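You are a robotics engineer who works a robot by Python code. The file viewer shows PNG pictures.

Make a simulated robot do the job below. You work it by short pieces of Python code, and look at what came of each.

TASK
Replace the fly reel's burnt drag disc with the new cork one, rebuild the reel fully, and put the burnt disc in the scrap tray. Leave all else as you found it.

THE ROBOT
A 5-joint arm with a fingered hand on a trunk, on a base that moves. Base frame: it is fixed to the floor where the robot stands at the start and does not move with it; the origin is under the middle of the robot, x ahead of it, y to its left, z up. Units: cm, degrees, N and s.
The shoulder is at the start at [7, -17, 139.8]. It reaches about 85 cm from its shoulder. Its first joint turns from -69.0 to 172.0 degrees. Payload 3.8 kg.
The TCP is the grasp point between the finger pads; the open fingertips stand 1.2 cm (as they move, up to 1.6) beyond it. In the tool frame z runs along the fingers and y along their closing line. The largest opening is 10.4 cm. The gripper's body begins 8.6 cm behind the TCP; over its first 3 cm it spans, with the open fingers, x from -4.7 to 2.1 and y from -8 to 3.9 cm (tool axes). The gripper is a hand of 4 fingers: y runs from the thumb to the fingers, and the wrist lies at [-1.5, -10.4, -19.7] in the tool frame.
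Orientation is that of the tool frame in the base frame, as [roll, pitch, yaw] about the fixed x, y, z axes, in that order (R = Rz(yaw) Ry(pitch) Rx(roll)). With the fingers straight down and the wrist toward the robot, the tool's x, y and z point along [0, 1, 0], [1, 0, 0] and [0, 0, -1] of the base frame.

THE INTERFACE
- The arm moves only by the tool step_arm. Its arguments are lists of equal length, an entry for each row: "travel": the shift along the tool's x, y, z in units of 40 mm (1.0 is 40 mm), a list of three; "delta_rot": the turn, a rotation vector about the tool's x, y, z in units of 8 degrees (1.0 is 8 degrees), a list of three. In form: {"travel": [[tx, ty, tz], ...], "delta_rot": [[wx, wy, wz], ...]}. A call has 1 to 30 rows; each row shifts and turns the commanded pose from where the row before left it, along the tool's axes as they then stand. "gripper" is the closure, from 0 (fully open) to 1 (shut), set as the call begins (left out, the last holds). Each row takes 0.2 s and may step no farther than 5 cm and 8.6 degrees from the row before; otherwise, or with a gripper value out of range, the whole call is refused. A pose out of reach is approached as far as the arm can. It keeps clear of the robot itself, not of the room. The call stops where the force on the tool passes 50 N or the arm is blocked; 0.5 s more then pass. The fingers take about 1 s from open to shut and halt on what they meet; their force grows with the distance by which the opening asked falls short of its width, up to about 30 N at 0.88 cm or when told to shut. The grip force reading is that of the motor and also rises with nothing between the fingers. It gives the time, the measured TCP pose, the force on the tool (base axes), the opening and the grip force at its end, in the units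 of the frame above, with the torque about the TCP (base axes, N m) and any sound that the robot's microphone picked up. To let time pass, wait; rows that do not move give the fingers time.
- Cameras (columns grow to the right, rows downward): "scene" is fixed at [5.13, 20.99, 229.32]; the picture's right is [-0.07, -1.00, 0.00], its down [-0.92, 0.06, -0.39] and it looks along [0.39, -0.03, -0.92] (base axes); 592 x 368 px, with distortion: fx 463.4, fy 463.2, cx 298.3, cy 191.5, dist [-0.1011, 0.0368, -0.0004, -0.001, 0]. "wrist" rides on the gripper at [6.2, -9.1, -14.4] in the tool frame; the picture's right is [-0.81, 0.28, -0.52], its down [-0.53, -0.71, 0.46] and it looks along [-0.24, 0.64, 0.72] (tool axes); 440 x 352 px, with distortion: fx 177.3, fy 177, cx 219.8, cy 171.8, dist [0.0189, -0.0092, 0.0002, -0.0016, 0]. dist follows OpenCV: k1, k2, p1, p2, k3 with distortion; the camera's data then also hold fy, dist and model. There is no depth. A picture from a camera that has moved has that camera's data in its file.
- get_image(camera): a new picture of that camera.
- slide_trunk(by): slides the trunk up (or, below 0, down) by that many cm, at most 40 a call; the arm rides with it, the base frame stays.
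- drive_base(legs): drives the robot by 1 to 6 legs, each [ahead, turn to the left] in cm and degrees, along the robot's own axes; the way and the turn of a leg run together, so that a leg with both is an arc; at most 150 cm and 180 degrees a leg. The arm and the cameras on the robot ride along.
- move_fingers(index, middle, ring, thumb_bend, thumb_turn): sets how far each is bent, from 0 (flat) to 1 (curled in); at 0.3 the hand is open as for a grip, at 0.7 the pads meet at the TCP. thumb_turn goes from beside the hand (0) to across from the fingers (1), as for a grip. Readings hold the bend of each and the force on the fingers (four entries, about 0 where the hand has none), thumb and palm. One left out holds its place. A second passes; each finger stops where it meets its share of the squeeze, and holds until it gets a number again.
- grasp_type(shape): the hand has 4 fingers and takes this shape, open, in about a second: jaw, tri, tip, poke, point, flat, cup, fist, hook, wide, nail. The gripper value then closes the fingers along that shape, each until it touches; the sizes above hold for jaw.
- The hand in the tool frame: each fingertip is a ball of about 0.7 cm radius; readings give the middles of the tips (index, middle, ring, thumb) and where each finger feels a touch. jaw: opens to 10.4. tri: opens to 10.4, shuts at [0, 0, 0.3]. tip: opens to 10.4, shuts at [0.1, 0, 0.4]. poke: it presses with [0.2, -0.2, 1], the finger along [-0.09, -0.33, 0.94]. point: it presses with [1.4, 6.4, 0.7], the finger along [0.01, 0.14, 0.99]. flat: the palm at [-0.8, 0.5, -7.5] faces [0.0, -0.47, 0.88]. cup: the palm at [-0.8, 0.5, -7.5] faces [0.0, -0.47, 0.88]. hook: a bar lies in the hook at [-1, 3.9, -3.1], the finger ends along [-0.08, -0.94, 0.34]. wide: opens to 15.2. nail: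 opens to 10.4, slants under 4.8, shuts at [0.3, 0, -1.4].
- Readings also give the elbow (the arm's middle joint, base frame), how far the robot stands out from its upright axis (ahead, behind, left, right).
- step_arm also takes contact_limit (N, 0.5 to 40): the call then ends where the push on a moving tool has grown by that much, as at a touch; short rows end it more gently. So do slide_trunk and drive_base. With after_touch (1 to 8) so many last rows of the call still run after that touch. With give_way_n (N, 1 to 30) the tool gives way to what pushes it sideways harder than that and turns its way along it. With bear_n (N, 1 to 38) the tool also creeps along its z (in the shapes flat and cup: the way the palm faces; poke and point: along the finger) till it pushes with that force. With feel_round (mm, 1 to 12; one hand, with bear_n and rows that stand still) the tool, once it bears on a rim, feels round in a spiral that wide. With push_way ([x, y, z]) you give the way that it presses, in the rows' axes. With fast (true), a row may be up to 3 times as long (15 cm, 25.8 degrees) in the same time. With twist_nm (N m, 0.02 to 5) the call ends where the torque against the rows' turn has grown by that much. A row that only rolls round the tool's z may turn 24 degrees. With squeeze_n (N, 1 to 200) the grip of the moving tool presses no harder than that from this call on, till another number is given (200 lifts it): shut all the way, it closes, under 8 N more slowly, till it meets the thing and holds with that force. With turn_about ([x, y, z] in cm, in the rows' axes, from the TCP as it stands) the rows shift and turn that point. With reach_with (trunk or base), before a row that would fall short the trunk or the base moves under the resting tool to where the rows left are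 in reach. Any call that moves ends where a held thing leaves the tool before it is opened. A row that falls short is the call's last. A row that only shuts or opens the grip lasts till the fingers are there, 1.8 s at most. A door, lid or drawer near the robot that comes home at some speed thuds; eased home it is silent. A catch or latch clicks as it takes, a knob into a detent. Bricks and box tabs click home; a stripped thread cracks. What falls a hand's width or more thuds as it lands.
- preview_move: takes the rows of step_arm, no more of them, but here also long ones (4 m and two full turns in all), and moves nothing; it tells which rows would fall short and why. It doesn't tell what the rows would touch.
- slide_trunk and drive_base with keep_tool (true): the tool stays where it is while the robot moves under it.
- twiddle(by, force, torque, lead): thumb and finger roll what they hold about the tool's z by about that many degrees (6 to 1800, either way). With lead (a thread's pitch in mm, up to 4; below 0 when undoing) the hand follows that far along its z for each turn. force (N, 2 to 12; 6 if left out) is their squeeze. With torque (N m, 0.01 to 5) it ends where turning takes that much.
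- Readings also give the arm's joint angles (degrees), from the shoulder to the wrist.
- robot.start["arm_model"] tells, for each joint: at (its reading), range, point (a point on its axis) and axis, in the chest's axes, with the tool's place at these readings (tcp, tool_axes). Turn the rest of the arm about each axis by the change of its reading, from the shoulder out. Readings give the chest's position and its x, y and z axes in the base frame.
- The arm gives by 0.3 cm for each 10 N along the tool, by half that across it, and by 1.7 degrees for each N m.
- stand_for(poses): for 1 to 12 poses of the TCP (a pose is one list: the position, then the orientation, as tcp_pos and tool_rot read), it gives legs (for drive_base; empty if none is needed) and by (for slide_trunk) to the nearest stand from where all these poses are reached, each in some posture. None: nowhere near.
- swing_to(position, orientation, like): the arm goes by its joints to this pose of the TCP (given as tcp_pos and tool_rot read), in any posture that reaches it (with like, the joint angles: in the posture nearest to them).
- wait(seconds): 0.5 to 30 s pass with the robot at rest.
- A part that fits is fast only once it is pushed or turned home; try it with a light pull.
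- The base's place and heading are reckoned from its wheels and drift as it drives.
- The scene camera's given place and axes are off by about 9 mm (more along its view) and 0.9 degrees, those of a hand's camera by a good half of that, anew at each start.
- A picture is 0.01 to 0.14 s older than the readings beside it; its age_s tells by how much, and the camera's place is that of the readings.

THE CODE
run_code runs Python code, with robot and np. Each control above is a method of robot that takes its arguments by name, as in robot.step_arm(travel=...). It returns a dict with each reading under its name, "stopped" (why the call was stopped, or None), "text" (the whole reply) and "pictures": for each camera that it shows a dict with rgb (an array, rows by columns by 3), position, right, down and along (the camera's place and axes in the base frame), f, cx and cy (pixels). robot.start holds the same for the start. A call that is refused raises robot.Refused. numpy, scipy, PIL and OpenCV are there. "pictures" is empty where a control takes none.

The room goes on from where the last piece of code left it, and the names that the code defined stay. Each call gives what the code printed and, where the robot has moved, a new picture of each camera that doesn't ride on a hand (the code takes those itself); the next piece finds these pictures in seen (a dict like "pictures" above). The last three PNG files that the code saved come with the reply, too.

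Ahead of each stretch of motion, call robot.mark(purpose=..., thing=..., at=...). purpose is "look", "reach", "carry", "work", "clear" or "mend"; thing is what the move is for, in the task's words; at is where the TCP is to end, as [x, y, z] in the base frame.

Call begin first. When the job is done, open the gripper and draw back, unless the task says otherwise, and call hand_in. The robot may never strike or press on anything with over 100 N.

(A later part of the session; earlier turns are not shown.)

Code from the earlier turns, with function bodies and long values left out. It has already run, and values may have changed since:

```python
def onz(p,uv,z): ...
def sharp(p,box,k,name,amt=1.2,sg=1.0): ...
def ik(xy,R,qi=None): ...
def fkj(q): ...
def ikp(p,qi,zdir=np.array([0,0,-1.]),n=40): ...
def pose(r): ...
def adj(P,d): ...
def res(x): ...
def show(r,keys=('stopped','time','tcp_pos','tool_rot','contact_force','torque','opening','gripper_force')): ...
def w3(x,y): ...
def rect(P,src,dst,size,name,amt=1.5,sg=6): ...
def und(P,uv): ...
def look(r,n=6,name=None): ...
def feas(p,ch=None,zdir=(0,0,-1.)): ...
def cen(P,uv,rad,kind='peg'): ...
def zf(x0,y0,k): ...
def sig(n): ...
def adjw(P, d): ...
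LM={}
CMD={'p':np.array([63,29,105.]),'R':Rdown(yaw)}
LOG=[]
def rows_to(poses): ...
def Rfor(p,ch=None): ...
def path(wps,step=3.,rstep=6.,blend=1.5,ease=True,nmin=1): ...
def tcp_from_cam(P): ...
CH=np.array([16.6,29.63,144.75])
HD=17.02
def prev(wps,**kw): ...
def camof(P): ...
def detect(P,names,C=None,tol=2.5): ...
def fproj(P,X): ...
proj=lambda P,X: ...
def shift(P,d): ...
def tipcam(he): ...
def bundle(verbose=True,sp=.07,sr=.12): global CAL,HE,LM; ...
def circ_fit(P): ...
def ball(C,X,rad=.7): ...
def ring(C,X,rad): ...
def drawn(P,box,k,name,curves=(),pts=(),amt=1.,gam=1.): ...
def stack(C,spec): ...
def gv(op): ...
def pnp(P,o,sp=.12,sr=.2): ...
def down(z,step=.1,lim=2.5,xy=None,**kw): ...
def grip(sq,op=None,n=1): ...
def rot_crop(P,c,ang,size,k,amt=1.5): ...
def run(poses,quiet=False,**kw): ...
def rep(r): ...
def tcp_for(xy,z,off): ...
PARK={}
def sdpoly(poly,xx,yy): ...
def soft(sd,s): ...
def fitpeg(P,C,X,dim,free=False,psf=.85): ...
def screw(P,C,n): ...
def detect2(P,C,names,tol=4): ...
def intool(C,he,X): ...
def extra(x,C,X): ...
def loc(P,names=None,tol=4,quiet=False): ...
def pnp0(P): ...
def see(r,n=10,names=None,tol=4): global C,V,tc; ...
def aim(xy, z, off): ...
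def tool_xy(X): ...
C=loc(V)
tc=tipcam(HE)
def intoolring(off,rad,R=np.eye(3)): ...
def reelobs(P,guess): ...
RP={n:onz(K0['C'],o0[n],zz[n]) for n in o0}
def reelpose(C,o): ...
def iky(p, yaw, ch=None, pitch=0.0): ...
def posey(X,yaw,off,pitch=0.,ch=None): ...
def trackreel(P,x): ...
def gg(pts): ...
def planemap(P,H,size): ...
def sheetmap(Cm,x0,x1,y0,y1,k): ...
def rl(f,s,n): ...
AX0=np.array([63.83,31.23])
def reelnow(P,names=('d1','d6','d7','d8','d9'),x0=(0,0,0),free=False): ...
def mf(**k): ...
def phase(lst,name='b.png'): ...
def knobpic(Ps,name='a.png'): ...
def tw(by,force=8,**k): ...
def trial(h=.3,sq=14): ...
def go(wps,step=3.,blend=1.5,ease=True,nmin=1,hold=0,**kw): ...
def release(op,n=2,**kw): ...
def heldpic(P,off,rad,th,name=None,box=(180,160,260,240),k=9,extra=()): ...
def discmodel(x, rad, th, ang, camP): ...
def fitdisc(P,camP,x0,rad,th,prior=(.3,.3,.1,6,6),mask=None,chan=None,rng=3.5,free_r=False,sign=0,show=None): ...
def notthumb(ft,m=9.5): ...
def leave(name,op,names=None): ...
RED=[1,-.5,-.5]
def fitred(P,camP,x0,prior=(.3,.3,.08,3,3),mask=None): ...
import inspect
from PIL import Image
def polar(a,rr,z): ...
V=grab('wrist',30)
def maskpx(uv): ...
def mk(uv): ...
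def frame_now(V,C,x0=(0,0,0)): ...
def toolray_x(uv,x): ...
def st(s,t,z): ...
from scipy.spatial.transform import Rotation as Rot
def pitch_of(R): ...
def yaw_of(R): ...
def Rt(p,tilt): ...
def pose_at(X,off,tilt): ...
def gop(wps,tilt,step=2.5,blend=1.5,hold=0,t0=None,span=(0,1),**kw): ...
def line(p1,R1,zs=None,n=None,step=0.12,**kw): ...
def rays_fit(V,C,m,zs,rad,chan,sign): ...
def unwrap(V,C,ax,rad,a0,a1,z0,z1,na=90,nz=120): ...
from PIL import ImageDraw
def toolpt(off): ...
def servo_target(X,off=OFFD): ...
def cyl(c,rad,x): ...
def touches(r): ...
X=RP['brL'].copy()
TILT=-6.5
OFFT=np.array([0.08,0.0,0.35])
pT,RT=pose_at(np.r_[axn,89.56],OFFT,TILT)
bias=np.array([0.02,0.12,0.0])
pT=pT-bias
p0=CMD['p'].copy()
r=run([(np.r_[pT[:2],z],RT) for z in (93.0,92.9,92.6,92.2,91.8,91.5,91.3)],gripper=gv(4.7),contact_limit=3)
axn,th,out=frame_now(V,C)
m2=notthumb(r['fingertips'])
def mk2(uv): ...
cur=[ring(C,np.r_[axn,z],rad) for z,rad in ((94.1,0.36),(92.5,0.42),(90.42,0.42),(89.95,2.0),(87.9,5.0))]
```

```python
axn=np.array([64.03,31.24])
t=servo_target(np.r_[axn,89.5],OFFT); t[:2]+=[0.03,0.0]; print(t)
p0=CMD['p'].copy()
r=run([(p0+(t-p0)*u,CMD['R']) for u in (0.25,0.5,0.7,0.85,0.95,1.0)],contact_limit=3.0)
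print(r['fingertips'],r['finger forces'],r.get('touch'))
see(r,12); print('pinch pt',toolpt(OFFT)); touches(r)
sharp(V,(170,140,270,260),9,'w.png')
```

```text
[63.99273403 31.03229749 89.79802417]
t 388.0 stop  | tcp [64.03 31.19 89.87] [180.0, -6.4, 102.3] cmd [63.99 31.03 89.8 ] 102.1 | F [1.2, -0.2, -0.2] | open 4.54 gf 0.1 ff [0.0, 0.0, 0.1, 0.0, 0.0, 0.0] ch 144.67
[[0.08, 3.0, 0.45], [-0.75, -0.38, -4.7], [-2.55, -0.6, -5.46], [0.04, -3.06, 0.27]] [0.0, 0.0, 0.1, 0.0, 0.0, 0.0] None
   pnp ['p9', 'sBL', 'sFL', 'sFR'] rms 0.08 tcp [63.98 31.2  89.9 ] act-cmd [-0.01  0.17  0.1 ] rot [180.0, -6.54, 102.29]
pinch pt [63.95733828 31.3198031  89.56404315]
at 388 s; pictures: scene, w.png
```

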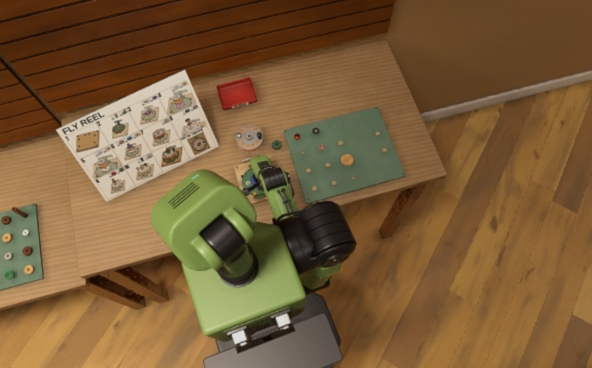

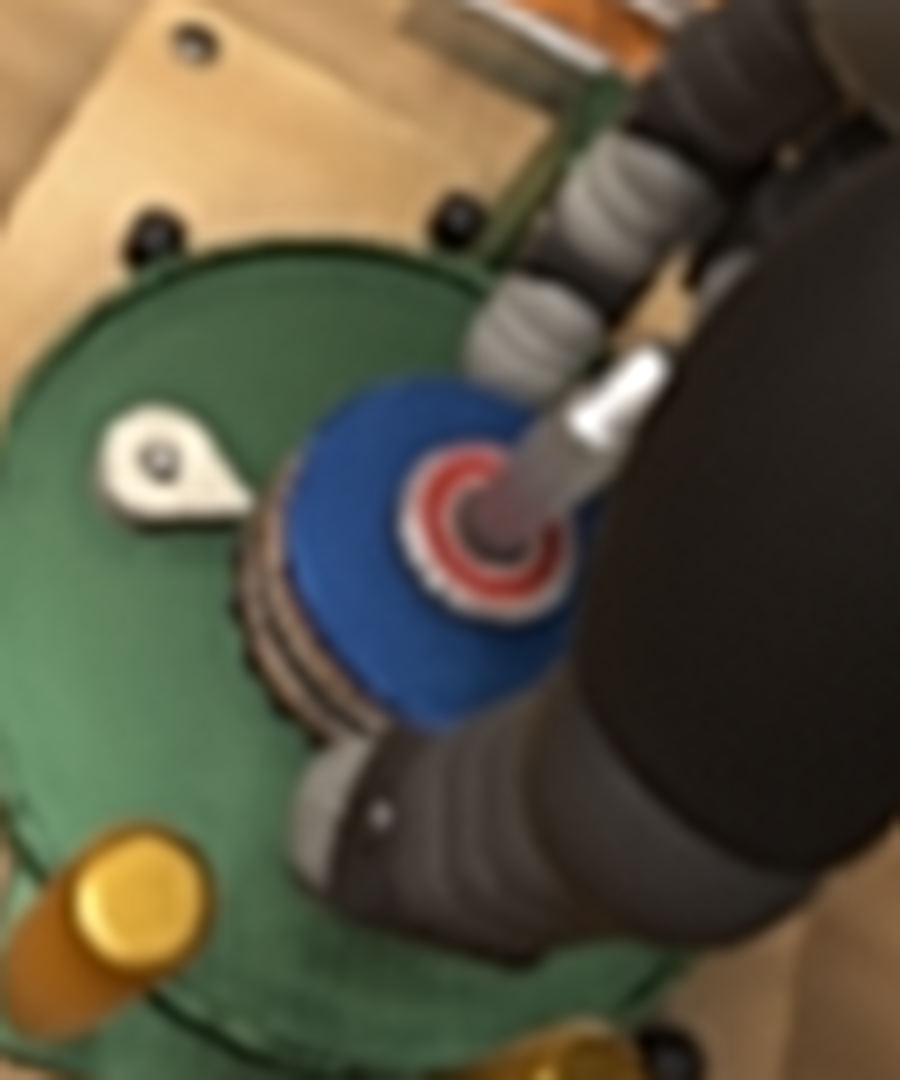

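```python
p=CMD['p']+np.array([0.05,-0.05,-0.05])
r=run([(p,CMD['R'])]*6,gripper=1.0,squeeze_n=5)
print(r['fingertips'],r['finger forces'],r.get('touch'))
see(r,12); print('pinch pt',toolpt(OFFT)); touches(r)
sharp(V,(170,140,270,260),9,'w.png')
```

```text
t 389.9 stop  | tcp [64.17 31.24 90.19] [179.5, -6.5, 102.2] cmd [64.04 30.98 89.75] 102.1 | F [0.7, -1.1, 5.1] | open 3.2 gf 5.0 ff [2.8, 0.1, 0.0, 0.1, 3.2, 0.0] ch 144.65
    {'mean force': [0.25, -0.73, 7.83], 'touch': [[0.11, 1.97, 0.39], None, None, [-0.02, -2.19, 0.27]]}
[[0.11, 2.18, 0.42], [-0.88, -0.24, -5.08], [-2.48, -0.58, -5.84], [0.0, -2.48, 0.32]] [2.8, 0.1, 0.0, 0.1, 3.2, 0.0] [[0.11, 1.97, 0.39], None, None, [-0.02, -2.19, 0.27]]
   pnp ['p9', 'sBL', 'sFL', 'sFR'] rms 0.04 tcp [64.12 31.22 90.27] act-cmd [0.08 0.23 0.52] rot [179.55, -6.6, 102.29]
pinch pt [64.09540284 31.33275579 89.93073381]
   touch world [66.01 31.78 89.91] r 2.06 dir 15.3
   touch world [61.98 30.76 89.98] r 2.11 dir -166.9
at 391 s; pictures: scene, w.png
```

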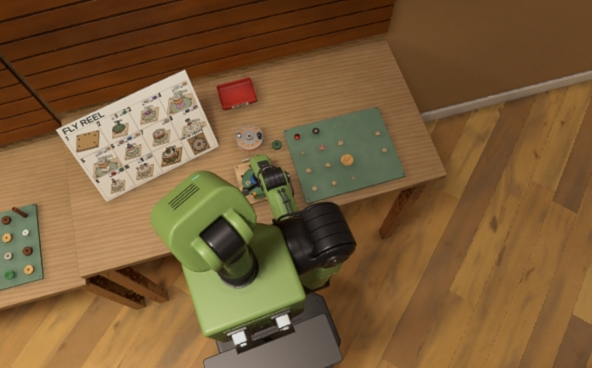

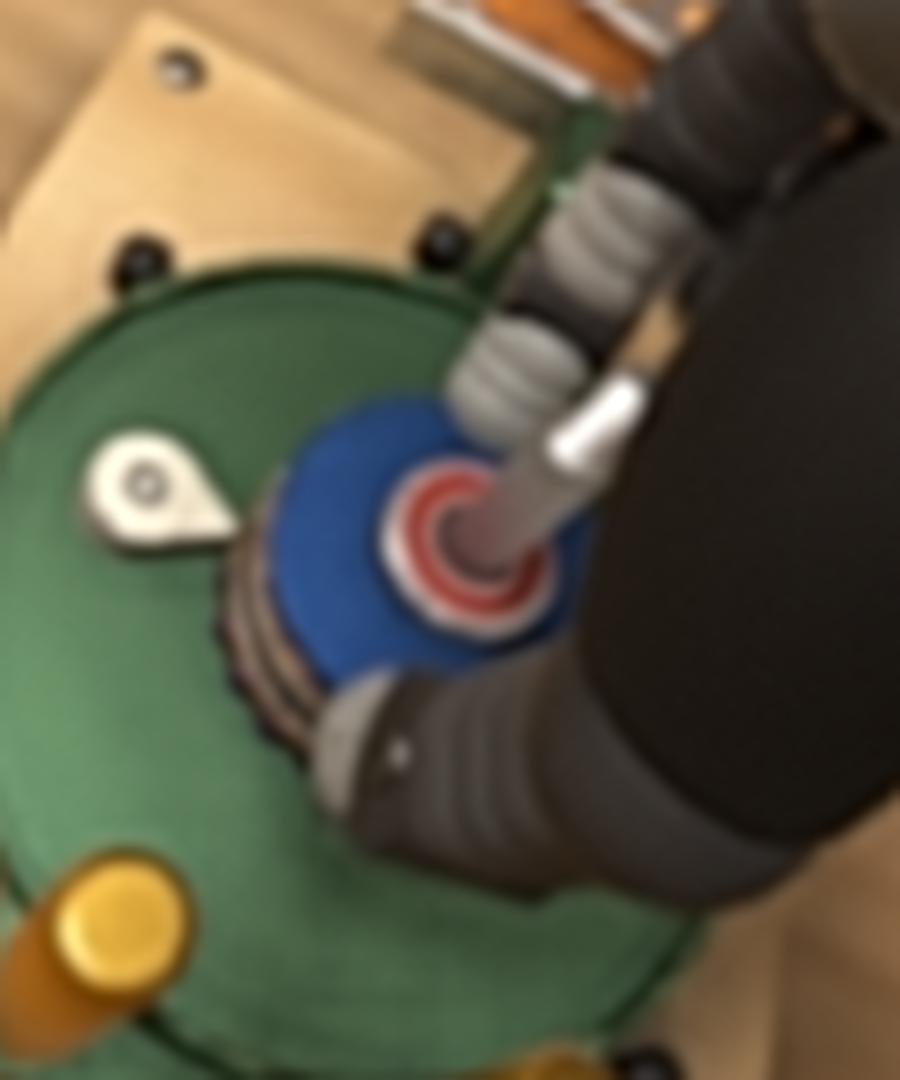

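```python
ft=r['fingertips']
print(r['text'][:700])
cur=[ball(tc,np.array(ft[0]),0.7),ball(tc,np.array(ft[3]),0.7),ring(C,np.r_[63.95,31.28,89.95],2.0)]
drawn(V,(190,160,250,240),14,'w.png',curves=cur,amt=1.5,pts=[proj(tc,np.array(r['touch'][0])),proj(tc,np.array(r['touch'][3]))] if False else ())
sharp(V,(190,160,250,240),14,'w2.png',amt=1.5)
```

```text
time: 389.9
tcp_pos: [64.17, 31.24, 90.19]
tool_rot: [179.5, -6.5, 102.2]
contact_force: [0.7, -1.1, 5.1]
mean force: [0.25, -0.73, 7.83]
torque: [-0.08, 0.12, 0.05]
opening: 3.2
gripper_force: 5.0
shape: tip
bend: [0.59, 0.94, 0.97, 0.58, 1.0]
finger forces: [2.8, 0.1, 0.0, 0.1, 3.2, 0.0]
fingertips: [[0.11, 2.18, 0.42], [-0.88, -0.24, -5.08], [-2.48, -0.58, -5.84], [0.0, -2.48, 0.32]]
touch: [[0.11, 1.97, 0.39], -, -, [-0.02, -2.19, 0.27]]
joint angles: [-5.5, -3.1, 0.0, 99.3, 0.0, -56.1, 5.5]
elbow: [27.27, 17.01, 110.7]
joints allow a turn about the tool's z of: [0.0, 0.0]
trunk travel left (down, up): [-90.0, 4.0]
robot x, y, heading: [16.22, 30.02, 17.2]
stands out: [50.7, 27.2, 30.9,
at 391 s; pictures: w.png, w2.png
```

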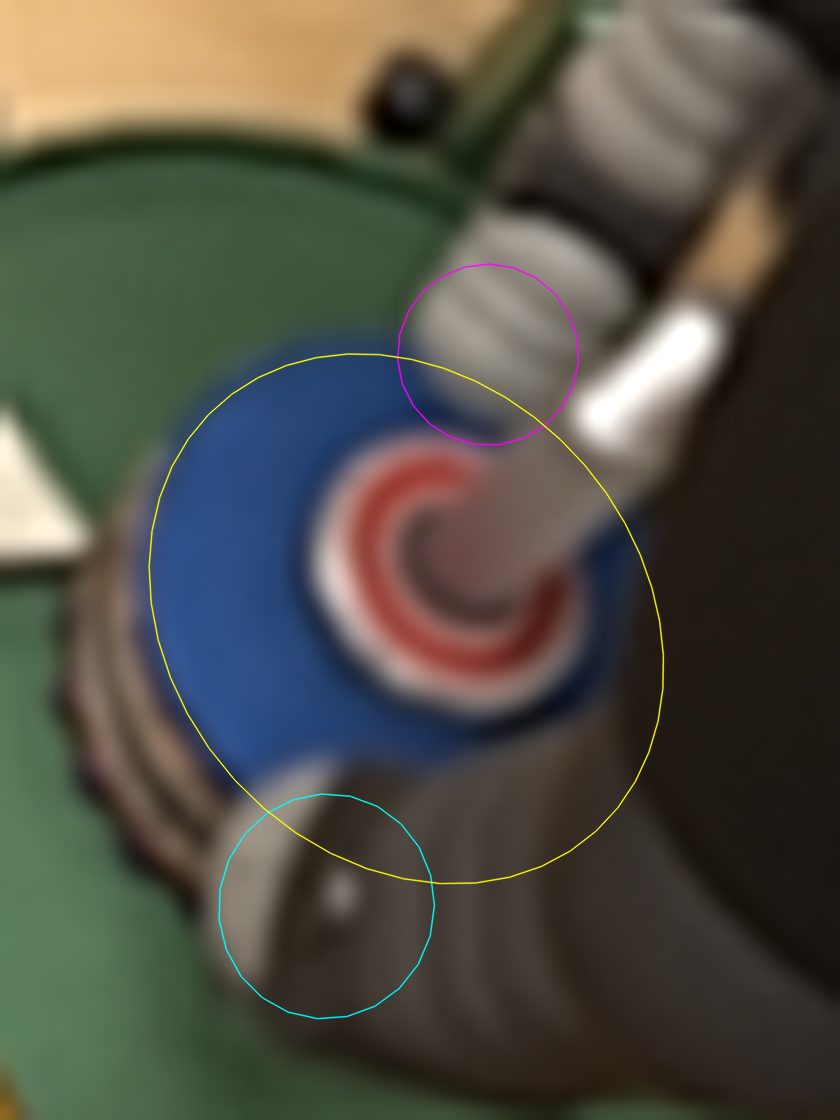

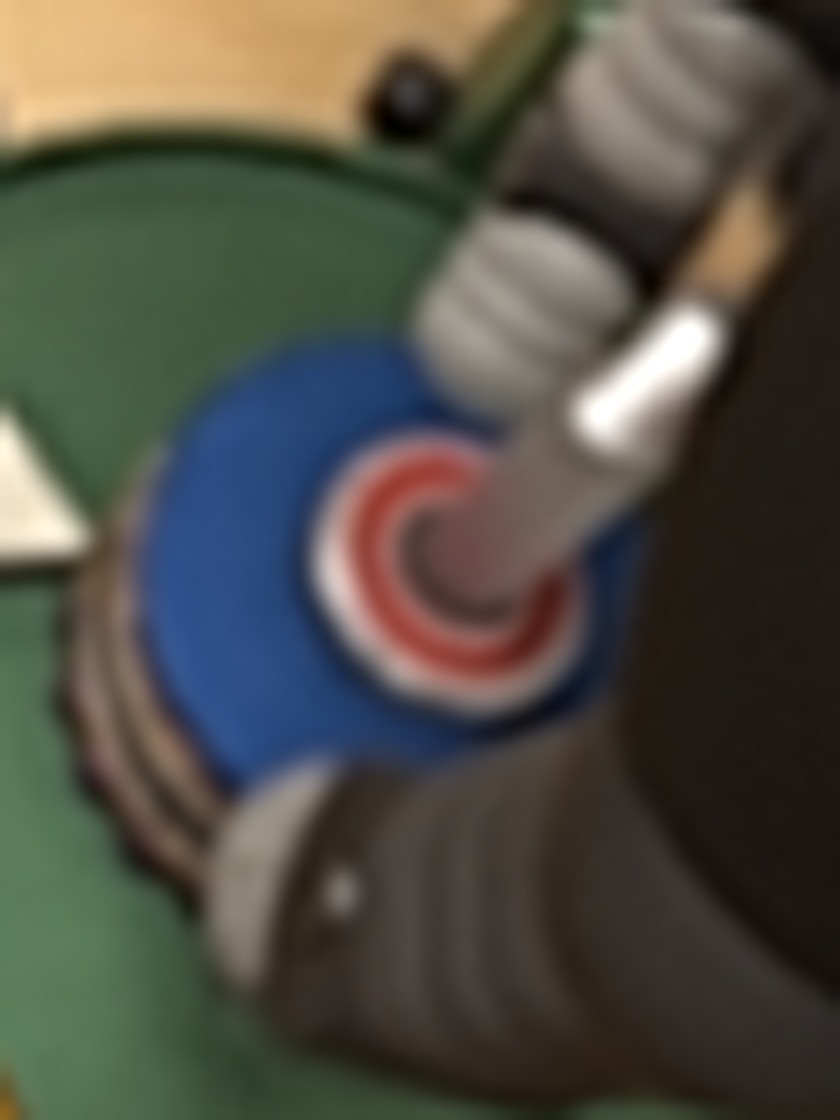

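```python
p0=CMD['p'].copy()
robot.mark(purpose='clear',thing='fly reel drag stack',at=list(p0+[0,0,2.0]))
r=run([(p0+[0,0,z],CMD['R']) for z in (0.25,0.4,0.45)],gripper=gv(5.0),squeeze_n=200)
print(r['fingertips'],r['finger forces'],r.get('touch'))
see(r,12); print('pinch pt',toolpt(OFFT))
sharp(V,(170,140,270,260),9,'w.png')
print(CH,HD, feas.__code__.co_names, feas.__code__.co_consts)
print(robot.start['arm_model'])
```

```text
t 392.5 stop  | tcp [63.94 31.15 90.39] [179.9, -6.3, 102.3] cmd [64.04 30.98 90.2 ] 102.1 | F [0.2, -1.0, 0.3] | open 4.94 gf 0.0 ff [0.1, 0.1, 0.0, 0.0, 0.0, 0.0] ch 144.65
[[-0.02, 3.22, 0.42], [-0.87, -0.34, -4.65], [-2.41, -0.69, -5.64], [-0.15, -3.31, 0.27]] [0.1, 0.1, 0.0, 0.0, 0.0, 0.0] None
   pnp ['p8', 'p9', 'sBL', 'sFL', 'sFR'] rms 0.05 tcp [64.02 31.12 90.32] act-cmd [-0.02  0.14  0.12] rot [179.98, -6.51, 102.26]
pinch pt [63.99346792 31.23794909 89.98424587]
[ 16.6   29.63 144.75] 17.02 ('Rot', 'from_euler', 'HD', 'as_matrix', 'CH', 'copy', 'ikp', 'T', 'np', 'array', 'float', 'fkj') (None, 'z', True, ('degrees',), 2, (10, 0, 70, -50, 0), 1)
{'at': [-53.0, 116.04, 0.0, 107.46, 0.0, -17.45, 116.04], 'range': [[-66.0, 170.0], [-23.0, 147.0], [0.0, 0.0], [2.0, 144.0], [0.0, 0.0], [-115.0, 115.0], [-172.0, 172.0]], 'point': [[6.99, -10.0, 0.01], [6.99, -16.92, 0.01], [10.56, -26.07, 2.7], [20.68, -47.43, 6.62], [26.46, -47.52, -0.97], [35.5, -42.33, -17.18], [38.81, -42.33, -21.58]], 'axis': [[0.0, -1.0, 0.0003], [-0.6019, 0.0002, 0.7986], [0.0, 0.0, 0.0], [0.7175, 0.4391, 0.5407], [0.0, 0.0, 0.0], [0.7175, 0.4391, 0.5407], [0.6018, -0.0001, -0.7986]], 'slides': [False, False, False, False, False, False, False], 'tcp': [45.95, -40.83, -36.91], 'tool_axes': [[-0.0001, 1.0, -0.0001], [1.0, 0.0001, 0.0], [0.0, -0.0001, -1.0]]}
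at 393 s; pictures: scene, w.png
```

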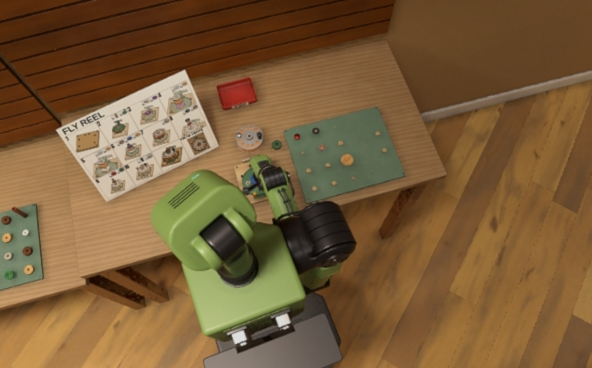

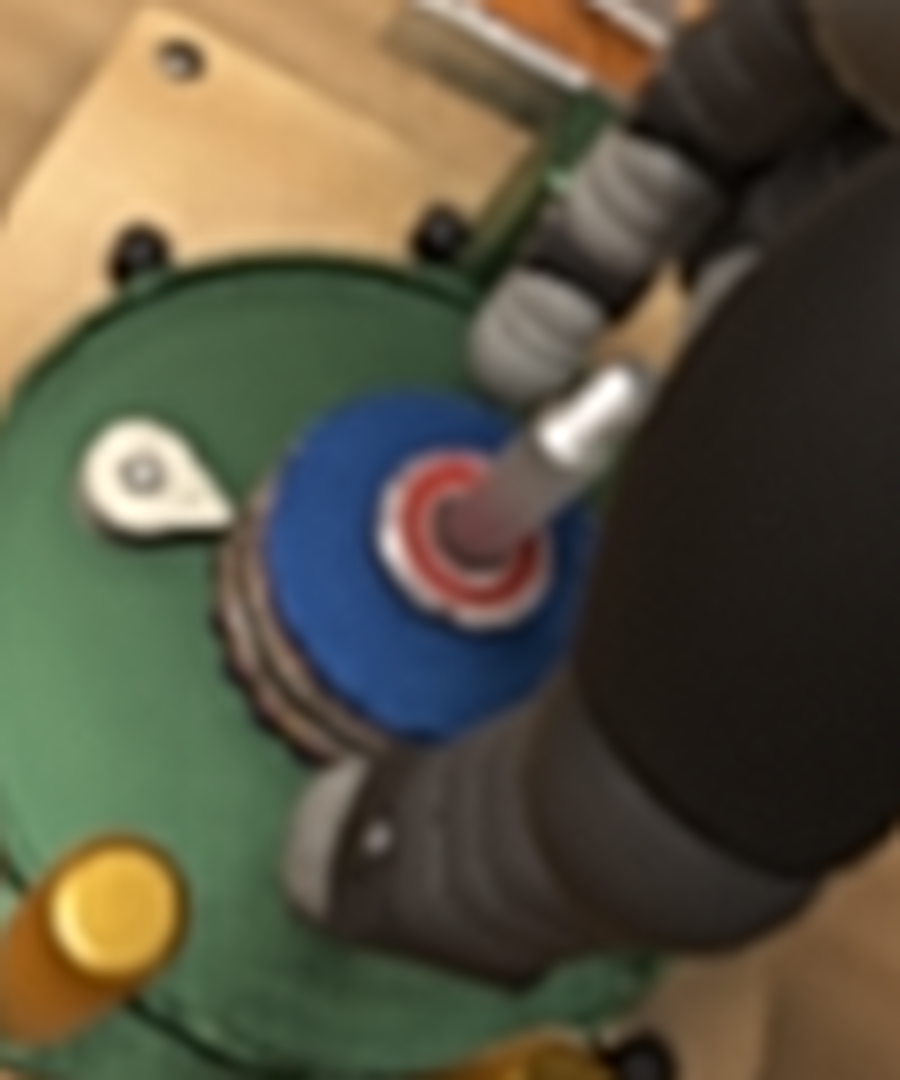

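```python
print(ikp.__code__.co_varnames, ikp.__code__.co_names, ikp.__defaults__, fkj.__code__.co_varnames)
from scipy.optimize import least_squares
lo=np.array([-66,-23,2,-115,-172.]); hi=np.array([170,147,144,115,172.])
q=np.array([-5.5,-3.1,99.3,-56.1,5.5]); print(fkj(q))
def allsol(X,ch,hd,n=40,seed=0):
    Rz=Rot.from_euler('z',hd,degrees=True).as_matrix(); x=Rz.T@(np.array(X,float)-ch)
    rng=np.random.default_rng(seed); S=[]
    for _ in range(n):
        def f(q):
            p,R=fkj(q); return np.r_[p-x,30*(R[:,2]-[0,0,-1])]
        o=least_squares(f,rng.uniform(lo,hi),bounds=(lo,hi))
        if o.cost<1e-3 and not any(np.abs(o.x-s[0]).max()<1 for s in S):
            S.append((o.x,yaw_of(Rz@fkj(o.x)[1])))
    return S
for z in (144.7,135,125,115,105):
    print(z,[(s[0].round(0),round(s[1])) for s in allsol([64,31.2,88.5],np.array([16.6,29.63,z]),17.02,n=25)])
```

```text
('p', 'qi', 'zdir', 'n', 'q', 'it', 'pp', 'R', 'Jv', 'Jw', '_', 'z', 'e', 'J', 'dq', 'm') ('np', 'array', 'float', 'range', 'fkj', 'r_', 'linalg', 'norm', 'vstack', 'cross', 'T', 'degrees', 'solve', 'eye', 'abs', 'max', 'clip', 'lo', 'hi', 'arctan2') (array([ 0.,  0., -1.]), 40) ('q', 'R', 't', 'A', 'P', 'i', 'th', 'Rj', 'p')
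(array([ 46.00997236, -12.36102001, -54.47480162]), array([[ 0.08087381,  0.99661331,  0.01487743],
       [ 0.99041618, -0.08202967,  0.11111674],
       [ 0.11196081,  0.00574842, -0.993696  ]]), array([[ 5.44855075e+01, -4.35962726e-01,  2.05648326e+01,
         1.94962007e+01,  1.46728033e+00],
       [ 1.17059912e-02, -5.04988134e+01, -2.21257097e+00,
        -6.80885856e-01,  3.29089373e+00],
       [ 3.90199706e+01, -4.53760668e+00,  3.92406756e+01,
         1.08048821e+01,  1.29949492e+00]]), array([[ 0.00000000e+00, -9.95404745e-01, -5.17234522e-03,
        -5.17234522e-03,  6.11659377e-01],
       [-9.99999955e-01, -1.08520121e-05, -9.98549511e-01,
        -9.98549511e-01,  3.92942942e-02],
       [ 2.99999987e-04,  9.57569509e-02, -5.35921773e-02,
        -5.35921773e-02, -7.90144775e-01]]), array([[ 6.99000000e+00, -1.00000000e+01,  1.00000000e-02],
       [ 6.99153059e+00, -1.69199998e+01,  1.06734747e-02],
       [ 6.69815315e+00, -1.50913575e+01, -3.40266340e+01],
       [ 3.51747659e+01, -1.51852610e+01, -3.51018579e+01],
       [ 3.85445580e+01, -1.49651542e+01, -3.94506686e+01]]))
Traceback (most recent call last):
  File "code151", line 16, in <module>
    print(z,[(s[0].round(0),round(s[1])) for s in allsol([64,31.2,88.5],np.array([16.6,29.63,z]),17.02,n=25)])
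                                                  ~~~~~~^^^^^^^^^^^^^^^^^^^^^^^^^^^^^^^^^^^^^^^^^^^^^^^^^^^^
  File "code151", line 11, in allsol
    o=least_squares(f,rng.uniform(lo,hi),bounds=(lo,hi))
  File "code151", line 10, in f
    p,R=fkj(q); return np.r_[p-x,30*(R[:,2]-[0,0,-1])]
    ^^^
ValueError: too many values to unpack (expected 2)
at 393 s; pictures: none, as the robot has not moved
```

```python
print(feas(np.array([81.5,33,97.]))[:3])
def allsol(X,ch,hd,n=40,seed=0):
    Rz=Rot.from_euler('z',hd,degrees=True).as_matrix(); x=Rz.T@(np.array(X,float)-ch)
    rng=np.random.default_rng(seed); S=[]
    for _ in range(n):
        def f(q):
            o=fkj(q); return np.r_[o[0]-x,30*(o[1][:,2]-[0,0,-1])]
        o=least_squares(f,rng.uniform(lo,hi),bounds=(lo,hi))
        if o.cost<1e-3 and not any(np.abs(o.x-s[0]).max()<1 for s in S):
            S.append((o.x,yaw_of(Rz@fkj(o.x)[1])))
    return S
for z in (144.7,135,125,115,105):
    print(z,[(s[0].round(0),round(s[1])) for s in allsol([64,31.2,88.5],np.array([16.6,29.63,z]),17.02,n=20)])
```

```text
(array([ 25.15218081,   0.32333747,  73.69937116, -61.85473445,
         0.50095781]), np.float64(106.49016469044973), np.float64(0.0006725169835108249))
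144.7 [(array([ -5.,  -4.,  96., -54.,  -6.]), 112)]
135 [(array([ -3.,  -5., 114., -74.,  -8.]), 113)]
125 [(array([  4.,  -5., 128., -95.,  -9.]), 114)]
115 []
105 []
at 393 s; pictures: none, as the robot has not moved
```

```python
for hd in (30,45,60,75,90,-10,-25):
    ch=np.array([16.22,30.02,144.7])+np.r_[Rot.from_euler('z',hd-17.02,degrees=True).as_matrix()[:2,:2]@np.array([0.38,-0.39]),0]
    for z in (144.7,128):
        ch[2]=z
        print(hd,z,[(s[0].round(0),round(s[1])) for s in allsol([64,31.2,88.5],ch,hd,n=12)])
S_=seen['scene']
print(S_['position'])
for uv in ((82,278),(445,177),(388,41),(235,236),(330,209)):
    print(uv,onz(S_,uv,86.1).round(1))
```

```text
30 144.7 [(array([-12.,   9., 102., -54.,  15.]), 110)]
30 128 [(array([ -6.,  13., 131., -90.,  22.]), 104)]
45 144.7 [(array([-25.,  26., 106., -50.,  42.]), 111)]
45 128 [(array([-19.,  35., 137., -97.,  65.]), 88), (array([-53.,  95., 132., -42.,  95.]), 135)]
60 144.7 [(array([ -13.,   26.,   97., -110.,  134.]), 16), (array([-46.,  48., 104., -26.,  59.]), 135)]
60 128 []
75 144.7 [(array([-44.,  40., 109., -82., 129.]), 60), (array([-63.,  60.,  86.,  19.,  42.]), -173)]
75 128 []
90 144.7 [(array([-63.,  45., 108., -70., 148.]), 69)]
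90 128 []
-10 144.7 []
-10 128 []
-25 144.7 []
-25 128 []
[  5.13  20.99 229.32]
(82, 278) [41.1 87.4 86.1]
(445, 177) [ 68.  -34.1  86.1]
(388, 41) [128.5 -23.4  86.1]
(235, 236) [52.  38.2 86.1]
(330, 209) [59.1  6.7 86.1]
at 393 s; pictures: none, as the robot has not moved
```

```python
def chest_for(hd,z=144.7,b=(16.22,30.02)):
    return np.r_[np.array(b)+Rot.from_euler('z',hd-17.02,degrees=True).as_matrix()[:2,:2]@np.array([0.38,-0.39]),z]
T={'reel':[64,31.2,88.5],'reelup':[64,31.2,96],'p9':[66.6,14,87.2],'p13':[59.9,12.6,87.2],'p7':[69.4,0.75,87.2],'spool':[80.5,33,88],'tray':[96,36.5,87]}
for hd in (55,60,65,70):
    for z in (144.7,136):
        print('HD',hd,'z',z)
        for k,X in T.items():
            print('    ',k,[(tuple(s[0].round(0).astype(int).tolist()),round(s[1])) for s in allsol(X,chest_for(hd,z),hd,n=10)])
```

```text
HD 55 z 144.7
     reel [((-38, 39, 107, -39, 57), 121)]
     reelup [((-55, 73, 113, -16, 65), 156)]
     p9 [((-43, 45, 100, -68, 121), 53), ((-56, 57, 79, 16, 52), 151)]
     p13 [((-46, 39, 107, -81, 133), 35), ((-62, 56, 83, 20, 39), 164)]
     p7 [((-59, 56, 85, -42, 134), 56), ((-52, 54, 50, 38, 56), 142)]
     spool [((-6, 36, 80, -61, 75), 78)]
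     tray []
HD 55 z 136
     reel [((-61, 87, 107, 5, 55), -177)]
     reelup []
     p9 []
     p13 []
     p7 []
     spool [((6, 36, 86, -101, 101), 37)]
     tray [((30, 37, 42, -58, 61), 69)]
HD 60 z 144.7
     reel [((-13, 26, 97, -110, 134), 16), ((-46, 48, 104, -26, 59), 135)]
     reelup [((-22, 34, 117, -113, 120), 38), ((-65, 88, 99, 19, 44), -160)]
     p9 [((-51, 48, 100, -64, 129), 56), ((-58, 57, 73, 26, 47), 162)]
     p13 [((-52, 41, 107, -76, 138), 40), ((-65, 54, 79, 28, 35), 173)]
     p7 [((-63, 55, 84, -41, 142), 54), ((-52, 51, 41, 47, 53), 147)]
     spool [((44, 32, 3, -81, 140), -20), ((-3, 37, 75, -78, 99), 51)]
     tray []
HD 60 z 136
     reel [((-25, 36, 122, -110, 116), 46)]
     reelup []
     p9 []
     p13 []
     p7 []
     spool []
     tray [((29, 41, 39, -63, 74), 58)]
HD 65 z 144.7
     reel [((-24, 31, 103, -101, 128), 34), ((-53, 55, 98, -7, 54), 156)]
     reelup [((-43, 49, 125, -87, 115), 73)]
     p9 [((-57, 49, 99, -61, 136), 57), ((-60, 55, 67, 34, 42), 170)]
     p13 [((-58, 42, 106, -72, 144), 42)]
     p7 [((-50, 47, 30, 55, 51), 149)]
     spool []
     tray []
HD 65 z 136
     reel [((-49, 55, 127, -82, 116), 81)]
     reelup []
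     p9 []
     p13 []
     p7 []
     spool [((-54, 81, 78, 15, 76), 160)]
     tray [((31, 44, 30, -67, 85), 44)]
HD 70 z 144.7
     reel [((-35, 36, 107, -91, 126), 50), ((-59, 59, 92, 8, 48), 174)]
     reelup [((-55, 58, 125, -80, 127), 79)]
     p9 [((-62, 49, 98, -59, 144), 56), ((-62, 52, 61, 41, 39), 176)]
     p13 [((-63, 42, 105, -69, 150), 43)]
     p7 [((-45, 42, 16, 63, 52), 148)]
     spool []
     tray []
HD 70 z 136
     reel [((-60, 64, 127, -78, 132), 83)]
     reelup []
     p9 []
     p13 []
     p7 [((-65, 53, 32, 74, 35), -179)]
     spool [((-56, 79, 68, 33, 64), 178)]
     tray [((36, 48, 16, -64, 91), 36)]
at 393 s; pictures: none, as the robot has not moved
```

```python
T={'reel':[64,31.2,88.3],'reelup':[64,31.2,96],'p9':[66.6,14,87.2],'p8':[68,7.4,87.2],'p7':[69.4,0.75,87.2],'p7up':[69.4,0.75,91],'p4':[74.65,8.8,87.3],'p0':[81.3,10.2,87],'knob':[77.4,24.1,87.3],'cap':[80,17,86.4],'spool':[80.5,33,88]}
for b,hd in (((20.7,0.0),50),((19,-2),50),((21.5,0),52)):
    for z in (144.7,138):
        print('base',b,'HD',hd,'z',z)
        print('    ',' '.join('%s%s'%(k,[(tuple(s[0].round(0).astype(int).tolist()),round(s[1])) for s in allsol(X,chest_for(hd,z,b),hd,n=5)]) for k,X in T.items()))
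    for z in (128,120,112):
        print('   tray',z,[(X,[(tuple(s[0].round(0).astype(int).tolist()),round(s[1])) for s in allsol(X,chest_for(hd,z,b),hd,n=4)]) for X in ([97,34,86.5],[98.5,37,86.5])])
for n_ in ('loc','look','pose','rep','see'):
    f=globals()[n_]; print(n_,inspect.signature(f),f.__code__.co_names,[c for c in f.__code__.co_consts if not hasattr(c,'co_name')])
print({k:np.round(v,2).tolist() for k,v in LM.items()})
```

```text
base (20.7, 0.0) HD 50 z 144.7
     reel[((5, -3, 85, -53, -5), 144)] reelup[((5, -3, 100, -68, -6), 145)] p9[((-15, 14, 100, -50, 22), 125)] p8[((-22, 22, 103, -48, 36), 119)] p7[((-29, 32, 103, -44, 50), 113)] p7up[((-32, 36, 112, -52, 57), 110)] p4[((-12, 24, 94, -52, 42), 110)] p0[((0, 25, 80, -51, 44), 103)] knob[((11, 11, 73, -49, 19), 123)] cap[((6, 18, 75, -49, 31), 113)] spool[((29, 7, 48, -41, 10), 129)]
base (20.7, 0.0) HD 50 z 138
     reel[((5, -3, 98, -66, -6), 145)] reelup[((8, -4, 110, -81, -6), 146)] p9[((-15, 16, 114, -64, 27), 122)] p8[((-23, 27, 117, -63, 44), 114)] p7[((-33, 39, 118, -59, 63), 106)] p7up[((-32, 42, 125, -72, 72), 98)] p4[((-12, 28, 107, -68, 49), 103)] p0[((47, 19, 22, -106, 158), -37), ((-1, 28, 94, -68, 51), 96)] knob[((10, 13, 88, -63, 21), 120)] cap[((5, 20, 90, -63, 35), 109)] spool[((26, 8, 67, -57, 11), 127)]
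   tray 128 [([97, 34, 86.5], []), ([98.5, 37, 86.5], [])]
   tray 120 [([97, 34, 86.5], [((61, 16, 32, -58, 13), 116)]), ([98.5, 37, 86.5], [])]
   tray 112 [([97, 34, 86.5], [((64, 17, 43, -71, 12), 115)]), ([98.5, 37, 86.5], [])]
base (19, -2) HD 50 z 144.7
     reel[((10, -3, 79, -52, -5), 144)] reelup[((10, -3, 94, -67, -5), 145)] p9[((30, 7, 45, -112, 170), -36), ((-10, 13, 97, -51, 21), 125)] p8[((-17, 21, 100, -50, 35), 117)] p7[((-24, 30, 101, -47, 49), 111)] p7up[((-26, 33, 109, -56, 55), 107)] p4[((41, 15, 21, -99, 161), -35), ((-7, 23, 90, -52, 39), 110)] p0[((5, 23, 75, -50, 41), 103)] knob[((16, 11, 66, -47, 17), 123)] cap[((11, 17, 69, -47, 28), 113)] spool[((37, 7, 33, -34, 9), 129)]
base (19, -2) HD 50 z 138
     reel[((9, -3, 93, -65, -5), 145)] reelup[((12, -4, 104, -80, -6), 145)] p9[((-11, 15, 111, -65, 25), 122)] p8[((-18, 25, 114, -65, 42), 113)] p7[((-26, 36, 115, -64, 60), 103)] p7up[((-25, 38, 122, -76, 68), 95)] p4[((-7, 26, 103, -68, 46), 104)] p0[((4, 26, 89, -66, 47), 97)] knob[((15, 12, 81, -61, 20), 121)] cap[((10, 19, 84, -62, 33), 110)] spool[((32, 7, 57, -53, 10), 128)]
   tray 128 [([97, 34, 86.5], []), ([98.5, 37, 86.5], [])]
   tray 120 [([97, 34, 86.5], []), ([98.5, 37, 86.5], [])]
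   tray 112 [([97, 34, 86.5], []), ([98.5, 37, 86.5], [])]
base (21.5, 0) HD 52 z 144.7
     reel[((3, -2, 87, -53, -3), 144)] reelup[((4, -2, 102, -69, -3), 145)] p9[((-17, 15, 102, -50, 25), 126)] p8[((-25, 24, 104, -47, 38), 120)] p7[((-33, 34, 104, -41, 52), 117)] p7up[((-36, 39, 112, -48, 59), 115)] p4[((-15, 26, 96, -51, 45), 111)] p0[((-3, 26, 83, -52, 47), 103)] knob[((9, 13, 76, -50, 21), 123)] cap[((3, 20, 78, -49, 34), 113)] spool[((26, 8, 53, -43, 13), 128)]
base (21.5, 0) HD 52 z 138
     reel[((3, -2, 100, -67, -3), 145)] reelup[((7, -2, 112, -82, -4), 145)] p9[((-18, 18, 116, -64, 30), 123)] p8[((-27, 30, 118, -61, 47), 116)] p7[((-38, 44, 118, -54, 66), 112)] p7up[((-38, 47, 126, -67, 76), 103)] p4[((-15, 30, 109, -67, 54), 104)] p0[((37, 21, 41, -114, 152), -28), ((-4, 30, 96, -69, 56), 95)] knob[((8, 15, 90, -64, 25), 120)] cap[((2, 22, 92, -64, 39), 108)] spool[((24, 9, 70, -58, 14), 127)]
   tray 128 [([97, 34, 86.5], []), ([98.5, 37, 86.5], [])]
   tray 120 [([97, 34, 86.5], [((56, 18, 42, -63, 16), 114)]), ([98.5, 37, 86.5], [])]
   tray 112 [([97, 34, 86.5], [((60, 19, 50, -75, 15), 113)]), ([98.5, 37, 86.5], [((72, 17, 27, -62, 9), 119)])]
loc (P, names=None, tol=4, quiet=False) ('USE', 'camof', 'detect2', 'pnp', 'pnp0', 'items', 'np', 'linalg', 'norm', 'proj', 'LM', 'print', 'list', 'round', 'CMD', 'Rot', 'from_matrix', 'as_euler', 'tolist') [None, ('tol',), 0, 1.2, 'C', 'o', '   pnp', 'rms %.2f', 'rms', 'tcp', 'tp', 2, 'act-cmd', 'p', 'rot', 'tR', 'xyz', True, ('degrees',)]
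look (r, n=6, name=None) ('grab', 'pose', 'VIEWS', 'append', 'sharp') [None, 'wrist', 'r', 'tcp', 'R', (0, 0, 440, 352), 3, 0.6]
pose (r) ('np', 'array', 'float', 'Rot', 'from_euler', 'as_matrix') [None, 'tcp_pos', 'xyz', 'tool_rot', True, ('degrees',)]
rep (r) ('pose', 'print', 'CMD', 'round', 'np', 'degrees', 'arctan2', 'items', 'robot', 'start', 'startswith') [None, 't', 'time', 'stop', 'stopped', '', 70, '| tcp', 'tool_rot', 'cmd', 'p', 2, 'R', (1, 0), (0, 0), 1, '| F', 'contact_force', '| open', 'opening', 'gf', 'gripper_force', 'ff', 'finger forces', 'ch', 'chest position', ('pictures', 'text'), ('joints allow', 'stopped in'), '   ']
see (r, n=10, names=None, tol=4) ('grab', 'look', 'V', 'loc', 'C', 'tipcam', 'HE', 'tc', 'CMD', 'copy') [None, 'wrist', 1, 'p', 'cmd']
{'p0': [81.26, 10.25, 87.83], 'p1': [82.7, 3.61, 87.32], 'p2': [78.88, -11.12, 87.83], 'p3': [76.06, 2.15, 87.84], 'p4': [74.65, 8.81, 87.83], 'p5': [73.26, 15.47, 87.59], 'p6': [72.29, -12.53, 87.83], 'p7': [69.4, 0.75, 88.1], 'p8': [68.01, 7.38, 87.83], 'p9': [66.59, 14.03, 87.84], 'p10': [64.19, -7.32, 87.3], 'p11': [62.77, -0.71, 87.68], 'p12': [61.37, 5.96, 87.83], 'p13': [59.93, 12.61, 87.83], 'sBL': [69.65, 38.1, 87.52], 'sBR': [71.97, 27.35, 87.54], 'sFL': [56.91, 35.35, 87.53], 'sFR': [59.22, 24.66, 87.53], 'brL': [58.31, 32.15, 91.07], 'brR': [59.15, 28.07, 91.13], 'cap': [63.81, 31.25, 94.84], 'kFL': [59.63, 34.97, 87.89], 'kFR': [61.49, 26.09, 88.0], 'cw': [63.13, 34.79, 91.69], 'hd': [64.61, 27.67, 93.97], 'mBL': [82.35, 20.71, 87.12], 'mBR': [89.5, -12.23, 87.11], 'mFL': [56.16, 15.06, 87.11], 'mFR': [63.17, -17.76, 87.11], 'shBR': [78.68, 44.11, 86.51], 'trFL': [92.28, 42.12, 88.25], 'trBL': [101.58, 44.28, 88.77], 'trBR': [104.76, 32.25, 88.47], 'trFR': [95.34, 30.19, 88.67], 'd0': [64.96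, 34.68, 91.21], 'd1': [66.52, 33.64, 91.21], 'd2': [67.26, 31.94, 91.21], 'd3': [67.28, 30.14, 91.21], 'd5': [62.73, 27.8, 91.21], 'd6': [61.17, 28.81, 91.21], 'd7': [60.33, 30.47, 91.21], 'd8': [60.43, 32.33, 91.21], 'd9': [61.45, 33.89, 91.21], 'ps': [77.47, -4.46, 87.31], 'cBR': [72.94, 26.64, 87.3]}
at 393 s; pictures: none, as the robot has not moved
```

```python
p0=CMD['p'].copy()
robot.mark(purpose='clear',thing='fly reel drag stack',at=[p0[0],p0[1],99.5])
r=gop([p0+[0,0,5.5],p0+[0,0,9.3]],0.0,step=2.2,blend=0.5,span=(0.6,1),gripper=gv(5.0))
PRE=dict(r=r)
robot.mark(purpose='reach',thing='fly reel drag stack',at=[60,29,99.5])
r=robot.drive_base(legs=[[0,82.8],[-30.5,0],[0,-48.0]])
print(r['text'])
```

```text
t 394.1 stop  | tcp [64.01 30.99 99.68] [179.7, 0.0, 112.5] cmd [64.04 30.98 99.5 ] 112.6 | F [-0.2, 0.1, 0.1] | open 4.94 gf 0.0 ff [0.1, 0.0, 0.1, 0.0, 0.0, 0.0] ch 144.65
time: 402.1
tcp_pos: [59.46, 27.95, 99.55]
tool_rot: [179.9, 0.1, 148.5]
contact_force: [0.0, 0.3, -0.7]
torque: [0.0, -0.01, -0.02]
opening: 4.94
gripper_force: 0.1
shape: tip
bend: [0.5, 0.93, 0.95, 0.52, 1.0]
finger forces: [0.0, 0.0, 0.0, 0.0, 0.0, 0.1]
fingertips: [[-0.02, 3.22, 0.42], [-0.87, -0.34, -4.65], [-2.41, -0.69, -5.64], [-0.15, -3.31, 0.27]]
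joint angles: [-2.7, -4.5, 0.0, 116.2, 0.0, -76.7, -7.5]
elbow: [38.23, -2.87, 111.01]
trunk travel left (down, up): [-90.0, 4.0]
robot x, y, heading: [21.65, -0.81, 52.7]
stands out: [51.0, 27.2, 30.9, 30.9]
chest position: [21.62, -0.83, 144.7]
chest axes: [[0.6053, 0.796, -0.0001], [-0.796, 0.6053, -0.0001], [-0.0001, 0.0001, 1.0]]
at 402 s; pictures: scene
```

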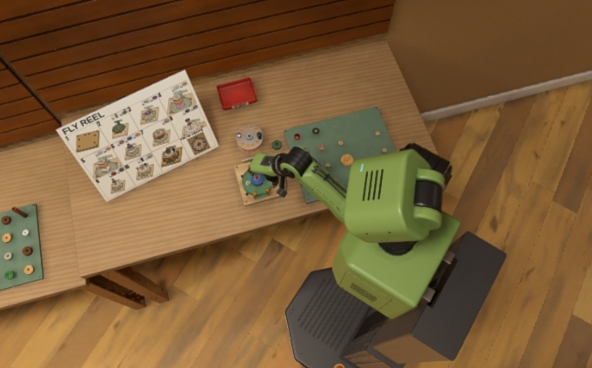

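```python
CH=np.array(r['chest position']); HD=float(np.degrees(np.arctan2(r['chest axes'][0][1],r['chest axes'][0][0])))
pp,RR=pose(r); CMD['p']=pp.copy(); CMD['R']=Rfor(pp)
print(CH,HD,yaw_of(CMD['R']),yaw_of(RR))
V=look(r,12)
C0=camof(V) if camof.__code__.co_argcount==1 else None
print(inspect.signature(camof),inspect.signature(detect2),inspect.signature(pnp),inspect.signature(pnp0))
im=Image.fromarray(np.clip(V['rgbf'],0,255).astype(np.uint8)).resize((1320,1056),Image.BICUBIC); D=ImageDraw.Draw(im)
for k in LM:
    if k[0] in 'psm' or k in('brL','brR'):
        uv=proj(C0 if C0 is not None else V,LM[k]).ravel()
        c_=(np.array(LM[k])-V['position'])@np.array(V['along'])
        if c_>3 and 0<uv[0]<440 and 0<uv[1]<352:
            x_,y_=(uv+0.5)*3; D.ellipse([x_-4,y_-4,x_+4,y_+4],outline='magenta'); D.text((x_+6,y_),k,fill='cyan')
im.save('w.png')
```

```text
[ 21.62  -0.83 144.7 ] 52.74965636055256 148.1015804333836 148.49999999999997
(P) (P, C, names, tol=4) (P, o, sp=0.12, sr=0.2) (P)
at 402 s; pictures: w.png
```

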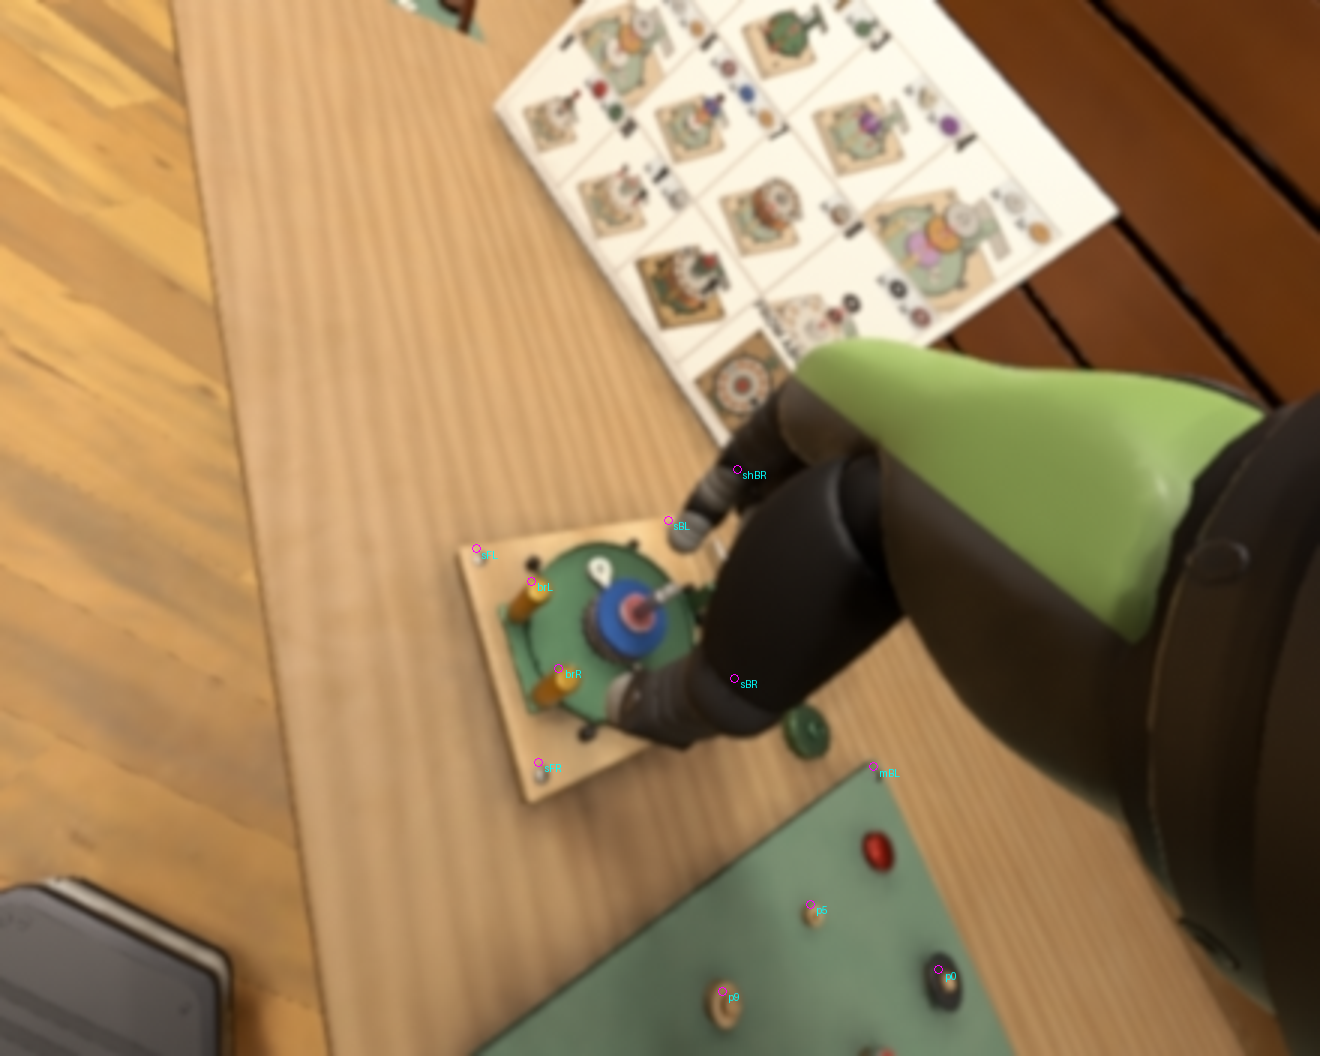

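```python
C0=camof(V)
class _S: pass
Cs=dict(C0); Cs['position']=np.array(C0['position'])+np.array([-0.05,0.58,0])
o=detect2(V,Cs,['sFL','sFR','p9','p5','mBL'],tol=4); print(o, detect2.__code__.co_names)
c0=np.array([66.,24.])
def tf(X,x):
    X=np.array(X,float).copy(); a=np.radians(x[2]); Rz=np.array([[np.cos(a),-np.sin(a)],[np.sin(a),np.cos(a)]])
    X[:2]=c0+Rz@(X[:2]-c0)+x[:2]; return X
def res(x): return np.r_[np.concatenate([proj(C0,tf(LM[k],x)+[0,0,x[3]]).ravel()-np.array(o[k]).ravel() for k in o]),x[3]/0.1*0.15]
s=least_squares(res,np.zeros(4)); print(s.x.round(3),s.fun.round(2))
```

```text
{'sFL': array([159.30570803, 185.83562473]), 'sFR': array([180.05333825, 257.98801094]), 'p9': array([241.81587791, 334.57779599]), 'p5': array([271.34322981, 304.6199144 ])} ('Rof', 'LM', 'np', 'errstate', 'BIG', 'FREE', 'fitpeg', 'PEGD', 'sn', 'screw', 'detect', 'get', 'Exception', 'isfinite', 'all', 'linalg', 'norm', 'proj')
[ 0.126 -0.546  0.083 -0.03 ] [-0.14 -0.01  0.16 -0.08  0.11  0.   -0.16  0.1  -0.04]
at 402 s; pictures: none, as the robot has not moved
```

```python
DR=s.x.copy()
for k in LM: LM[k]=tf(LM[k],DR)
for k in RP: RP[k]=tf(RP[k],DR)
AX0=tf(np.r_[np.array(AX0)[:2],0],DR)[:2]
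axn=tf(np.r_[axn,0],DR)[:2]
for k in PARK: PARK[k]['p_new']=tf(PARK[k]['p'],DR)
print(AX0,axn)
TILT=-2.2
OFFD=np.array([0.25,0.0,-0.76])
pT,RT=pose_at(np.r_[axn,91.2],OFFD,TILT); print(pT,yaw_of(RT))
robot.mark(purpose='reach',thing='fly reel drag stack',at=[pT[0],pT[1],88.55])
r=robot.grasp_type(shape='nail')
r=gop([np.r_[pT[:2],97.5],np.r_[pT[:2],93.0]],TILT,step=1.8,blend=1.5,span=(0,0.7),gripper=gv(4.7))
see(r,8)
axn,th,out=frame_now(V,C)
print('pinch pt',toolpt(OFFD),r['fingertips'])
sharp(V,(130,130,270,290),7,'w.png')
```

```text
[63.94522055 30.68053632] [64.14520592 30.6908249 ]
[64.31463063 30.54948234 90.43096323] 140.1634753780271
t 405.7 stop  | tcp [64.12 30.65 93.12] [180.0, -2.1, 140.8] cmd [64.31 30.55 93.  ] 140.2 | F [-0.3, -0.4, 0.2] | open 4.57 gf 0.0 ff [0.0, 0.0, 0.0, 0.0, 0.1, 0.1] ch 144.7
   pnp ['p5', 'sBL', 'sFL', 'sFR', 'mBL'] rms 0.18 tcp [64.24 30.56 93.13] act-cmd [-0.08  0.01  0.13] rot [179.99, -2.13, 140.87]
   disc [58.6  31.71 91.1 ] tilt [-0.  -0.1] r 0.48 n 90 med 0.07
   disc [59.5  27.57 91.1 ] tilt [-0.1 -0. ] r 0.49 n 90 med 0.08
frame axis [64.19 30.81] turn 0.5 dist 4.25 4.23
pinch pt [64.06311935 30.70113454 93.89848502] [[0.06, 2.95, -1.27], [-0.87, -0.34, -4.65], [-2.4, -0.69, -5.49], [0.06, -3.07, -1.39]]
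at 406 s; pictures: scene, w.png
```

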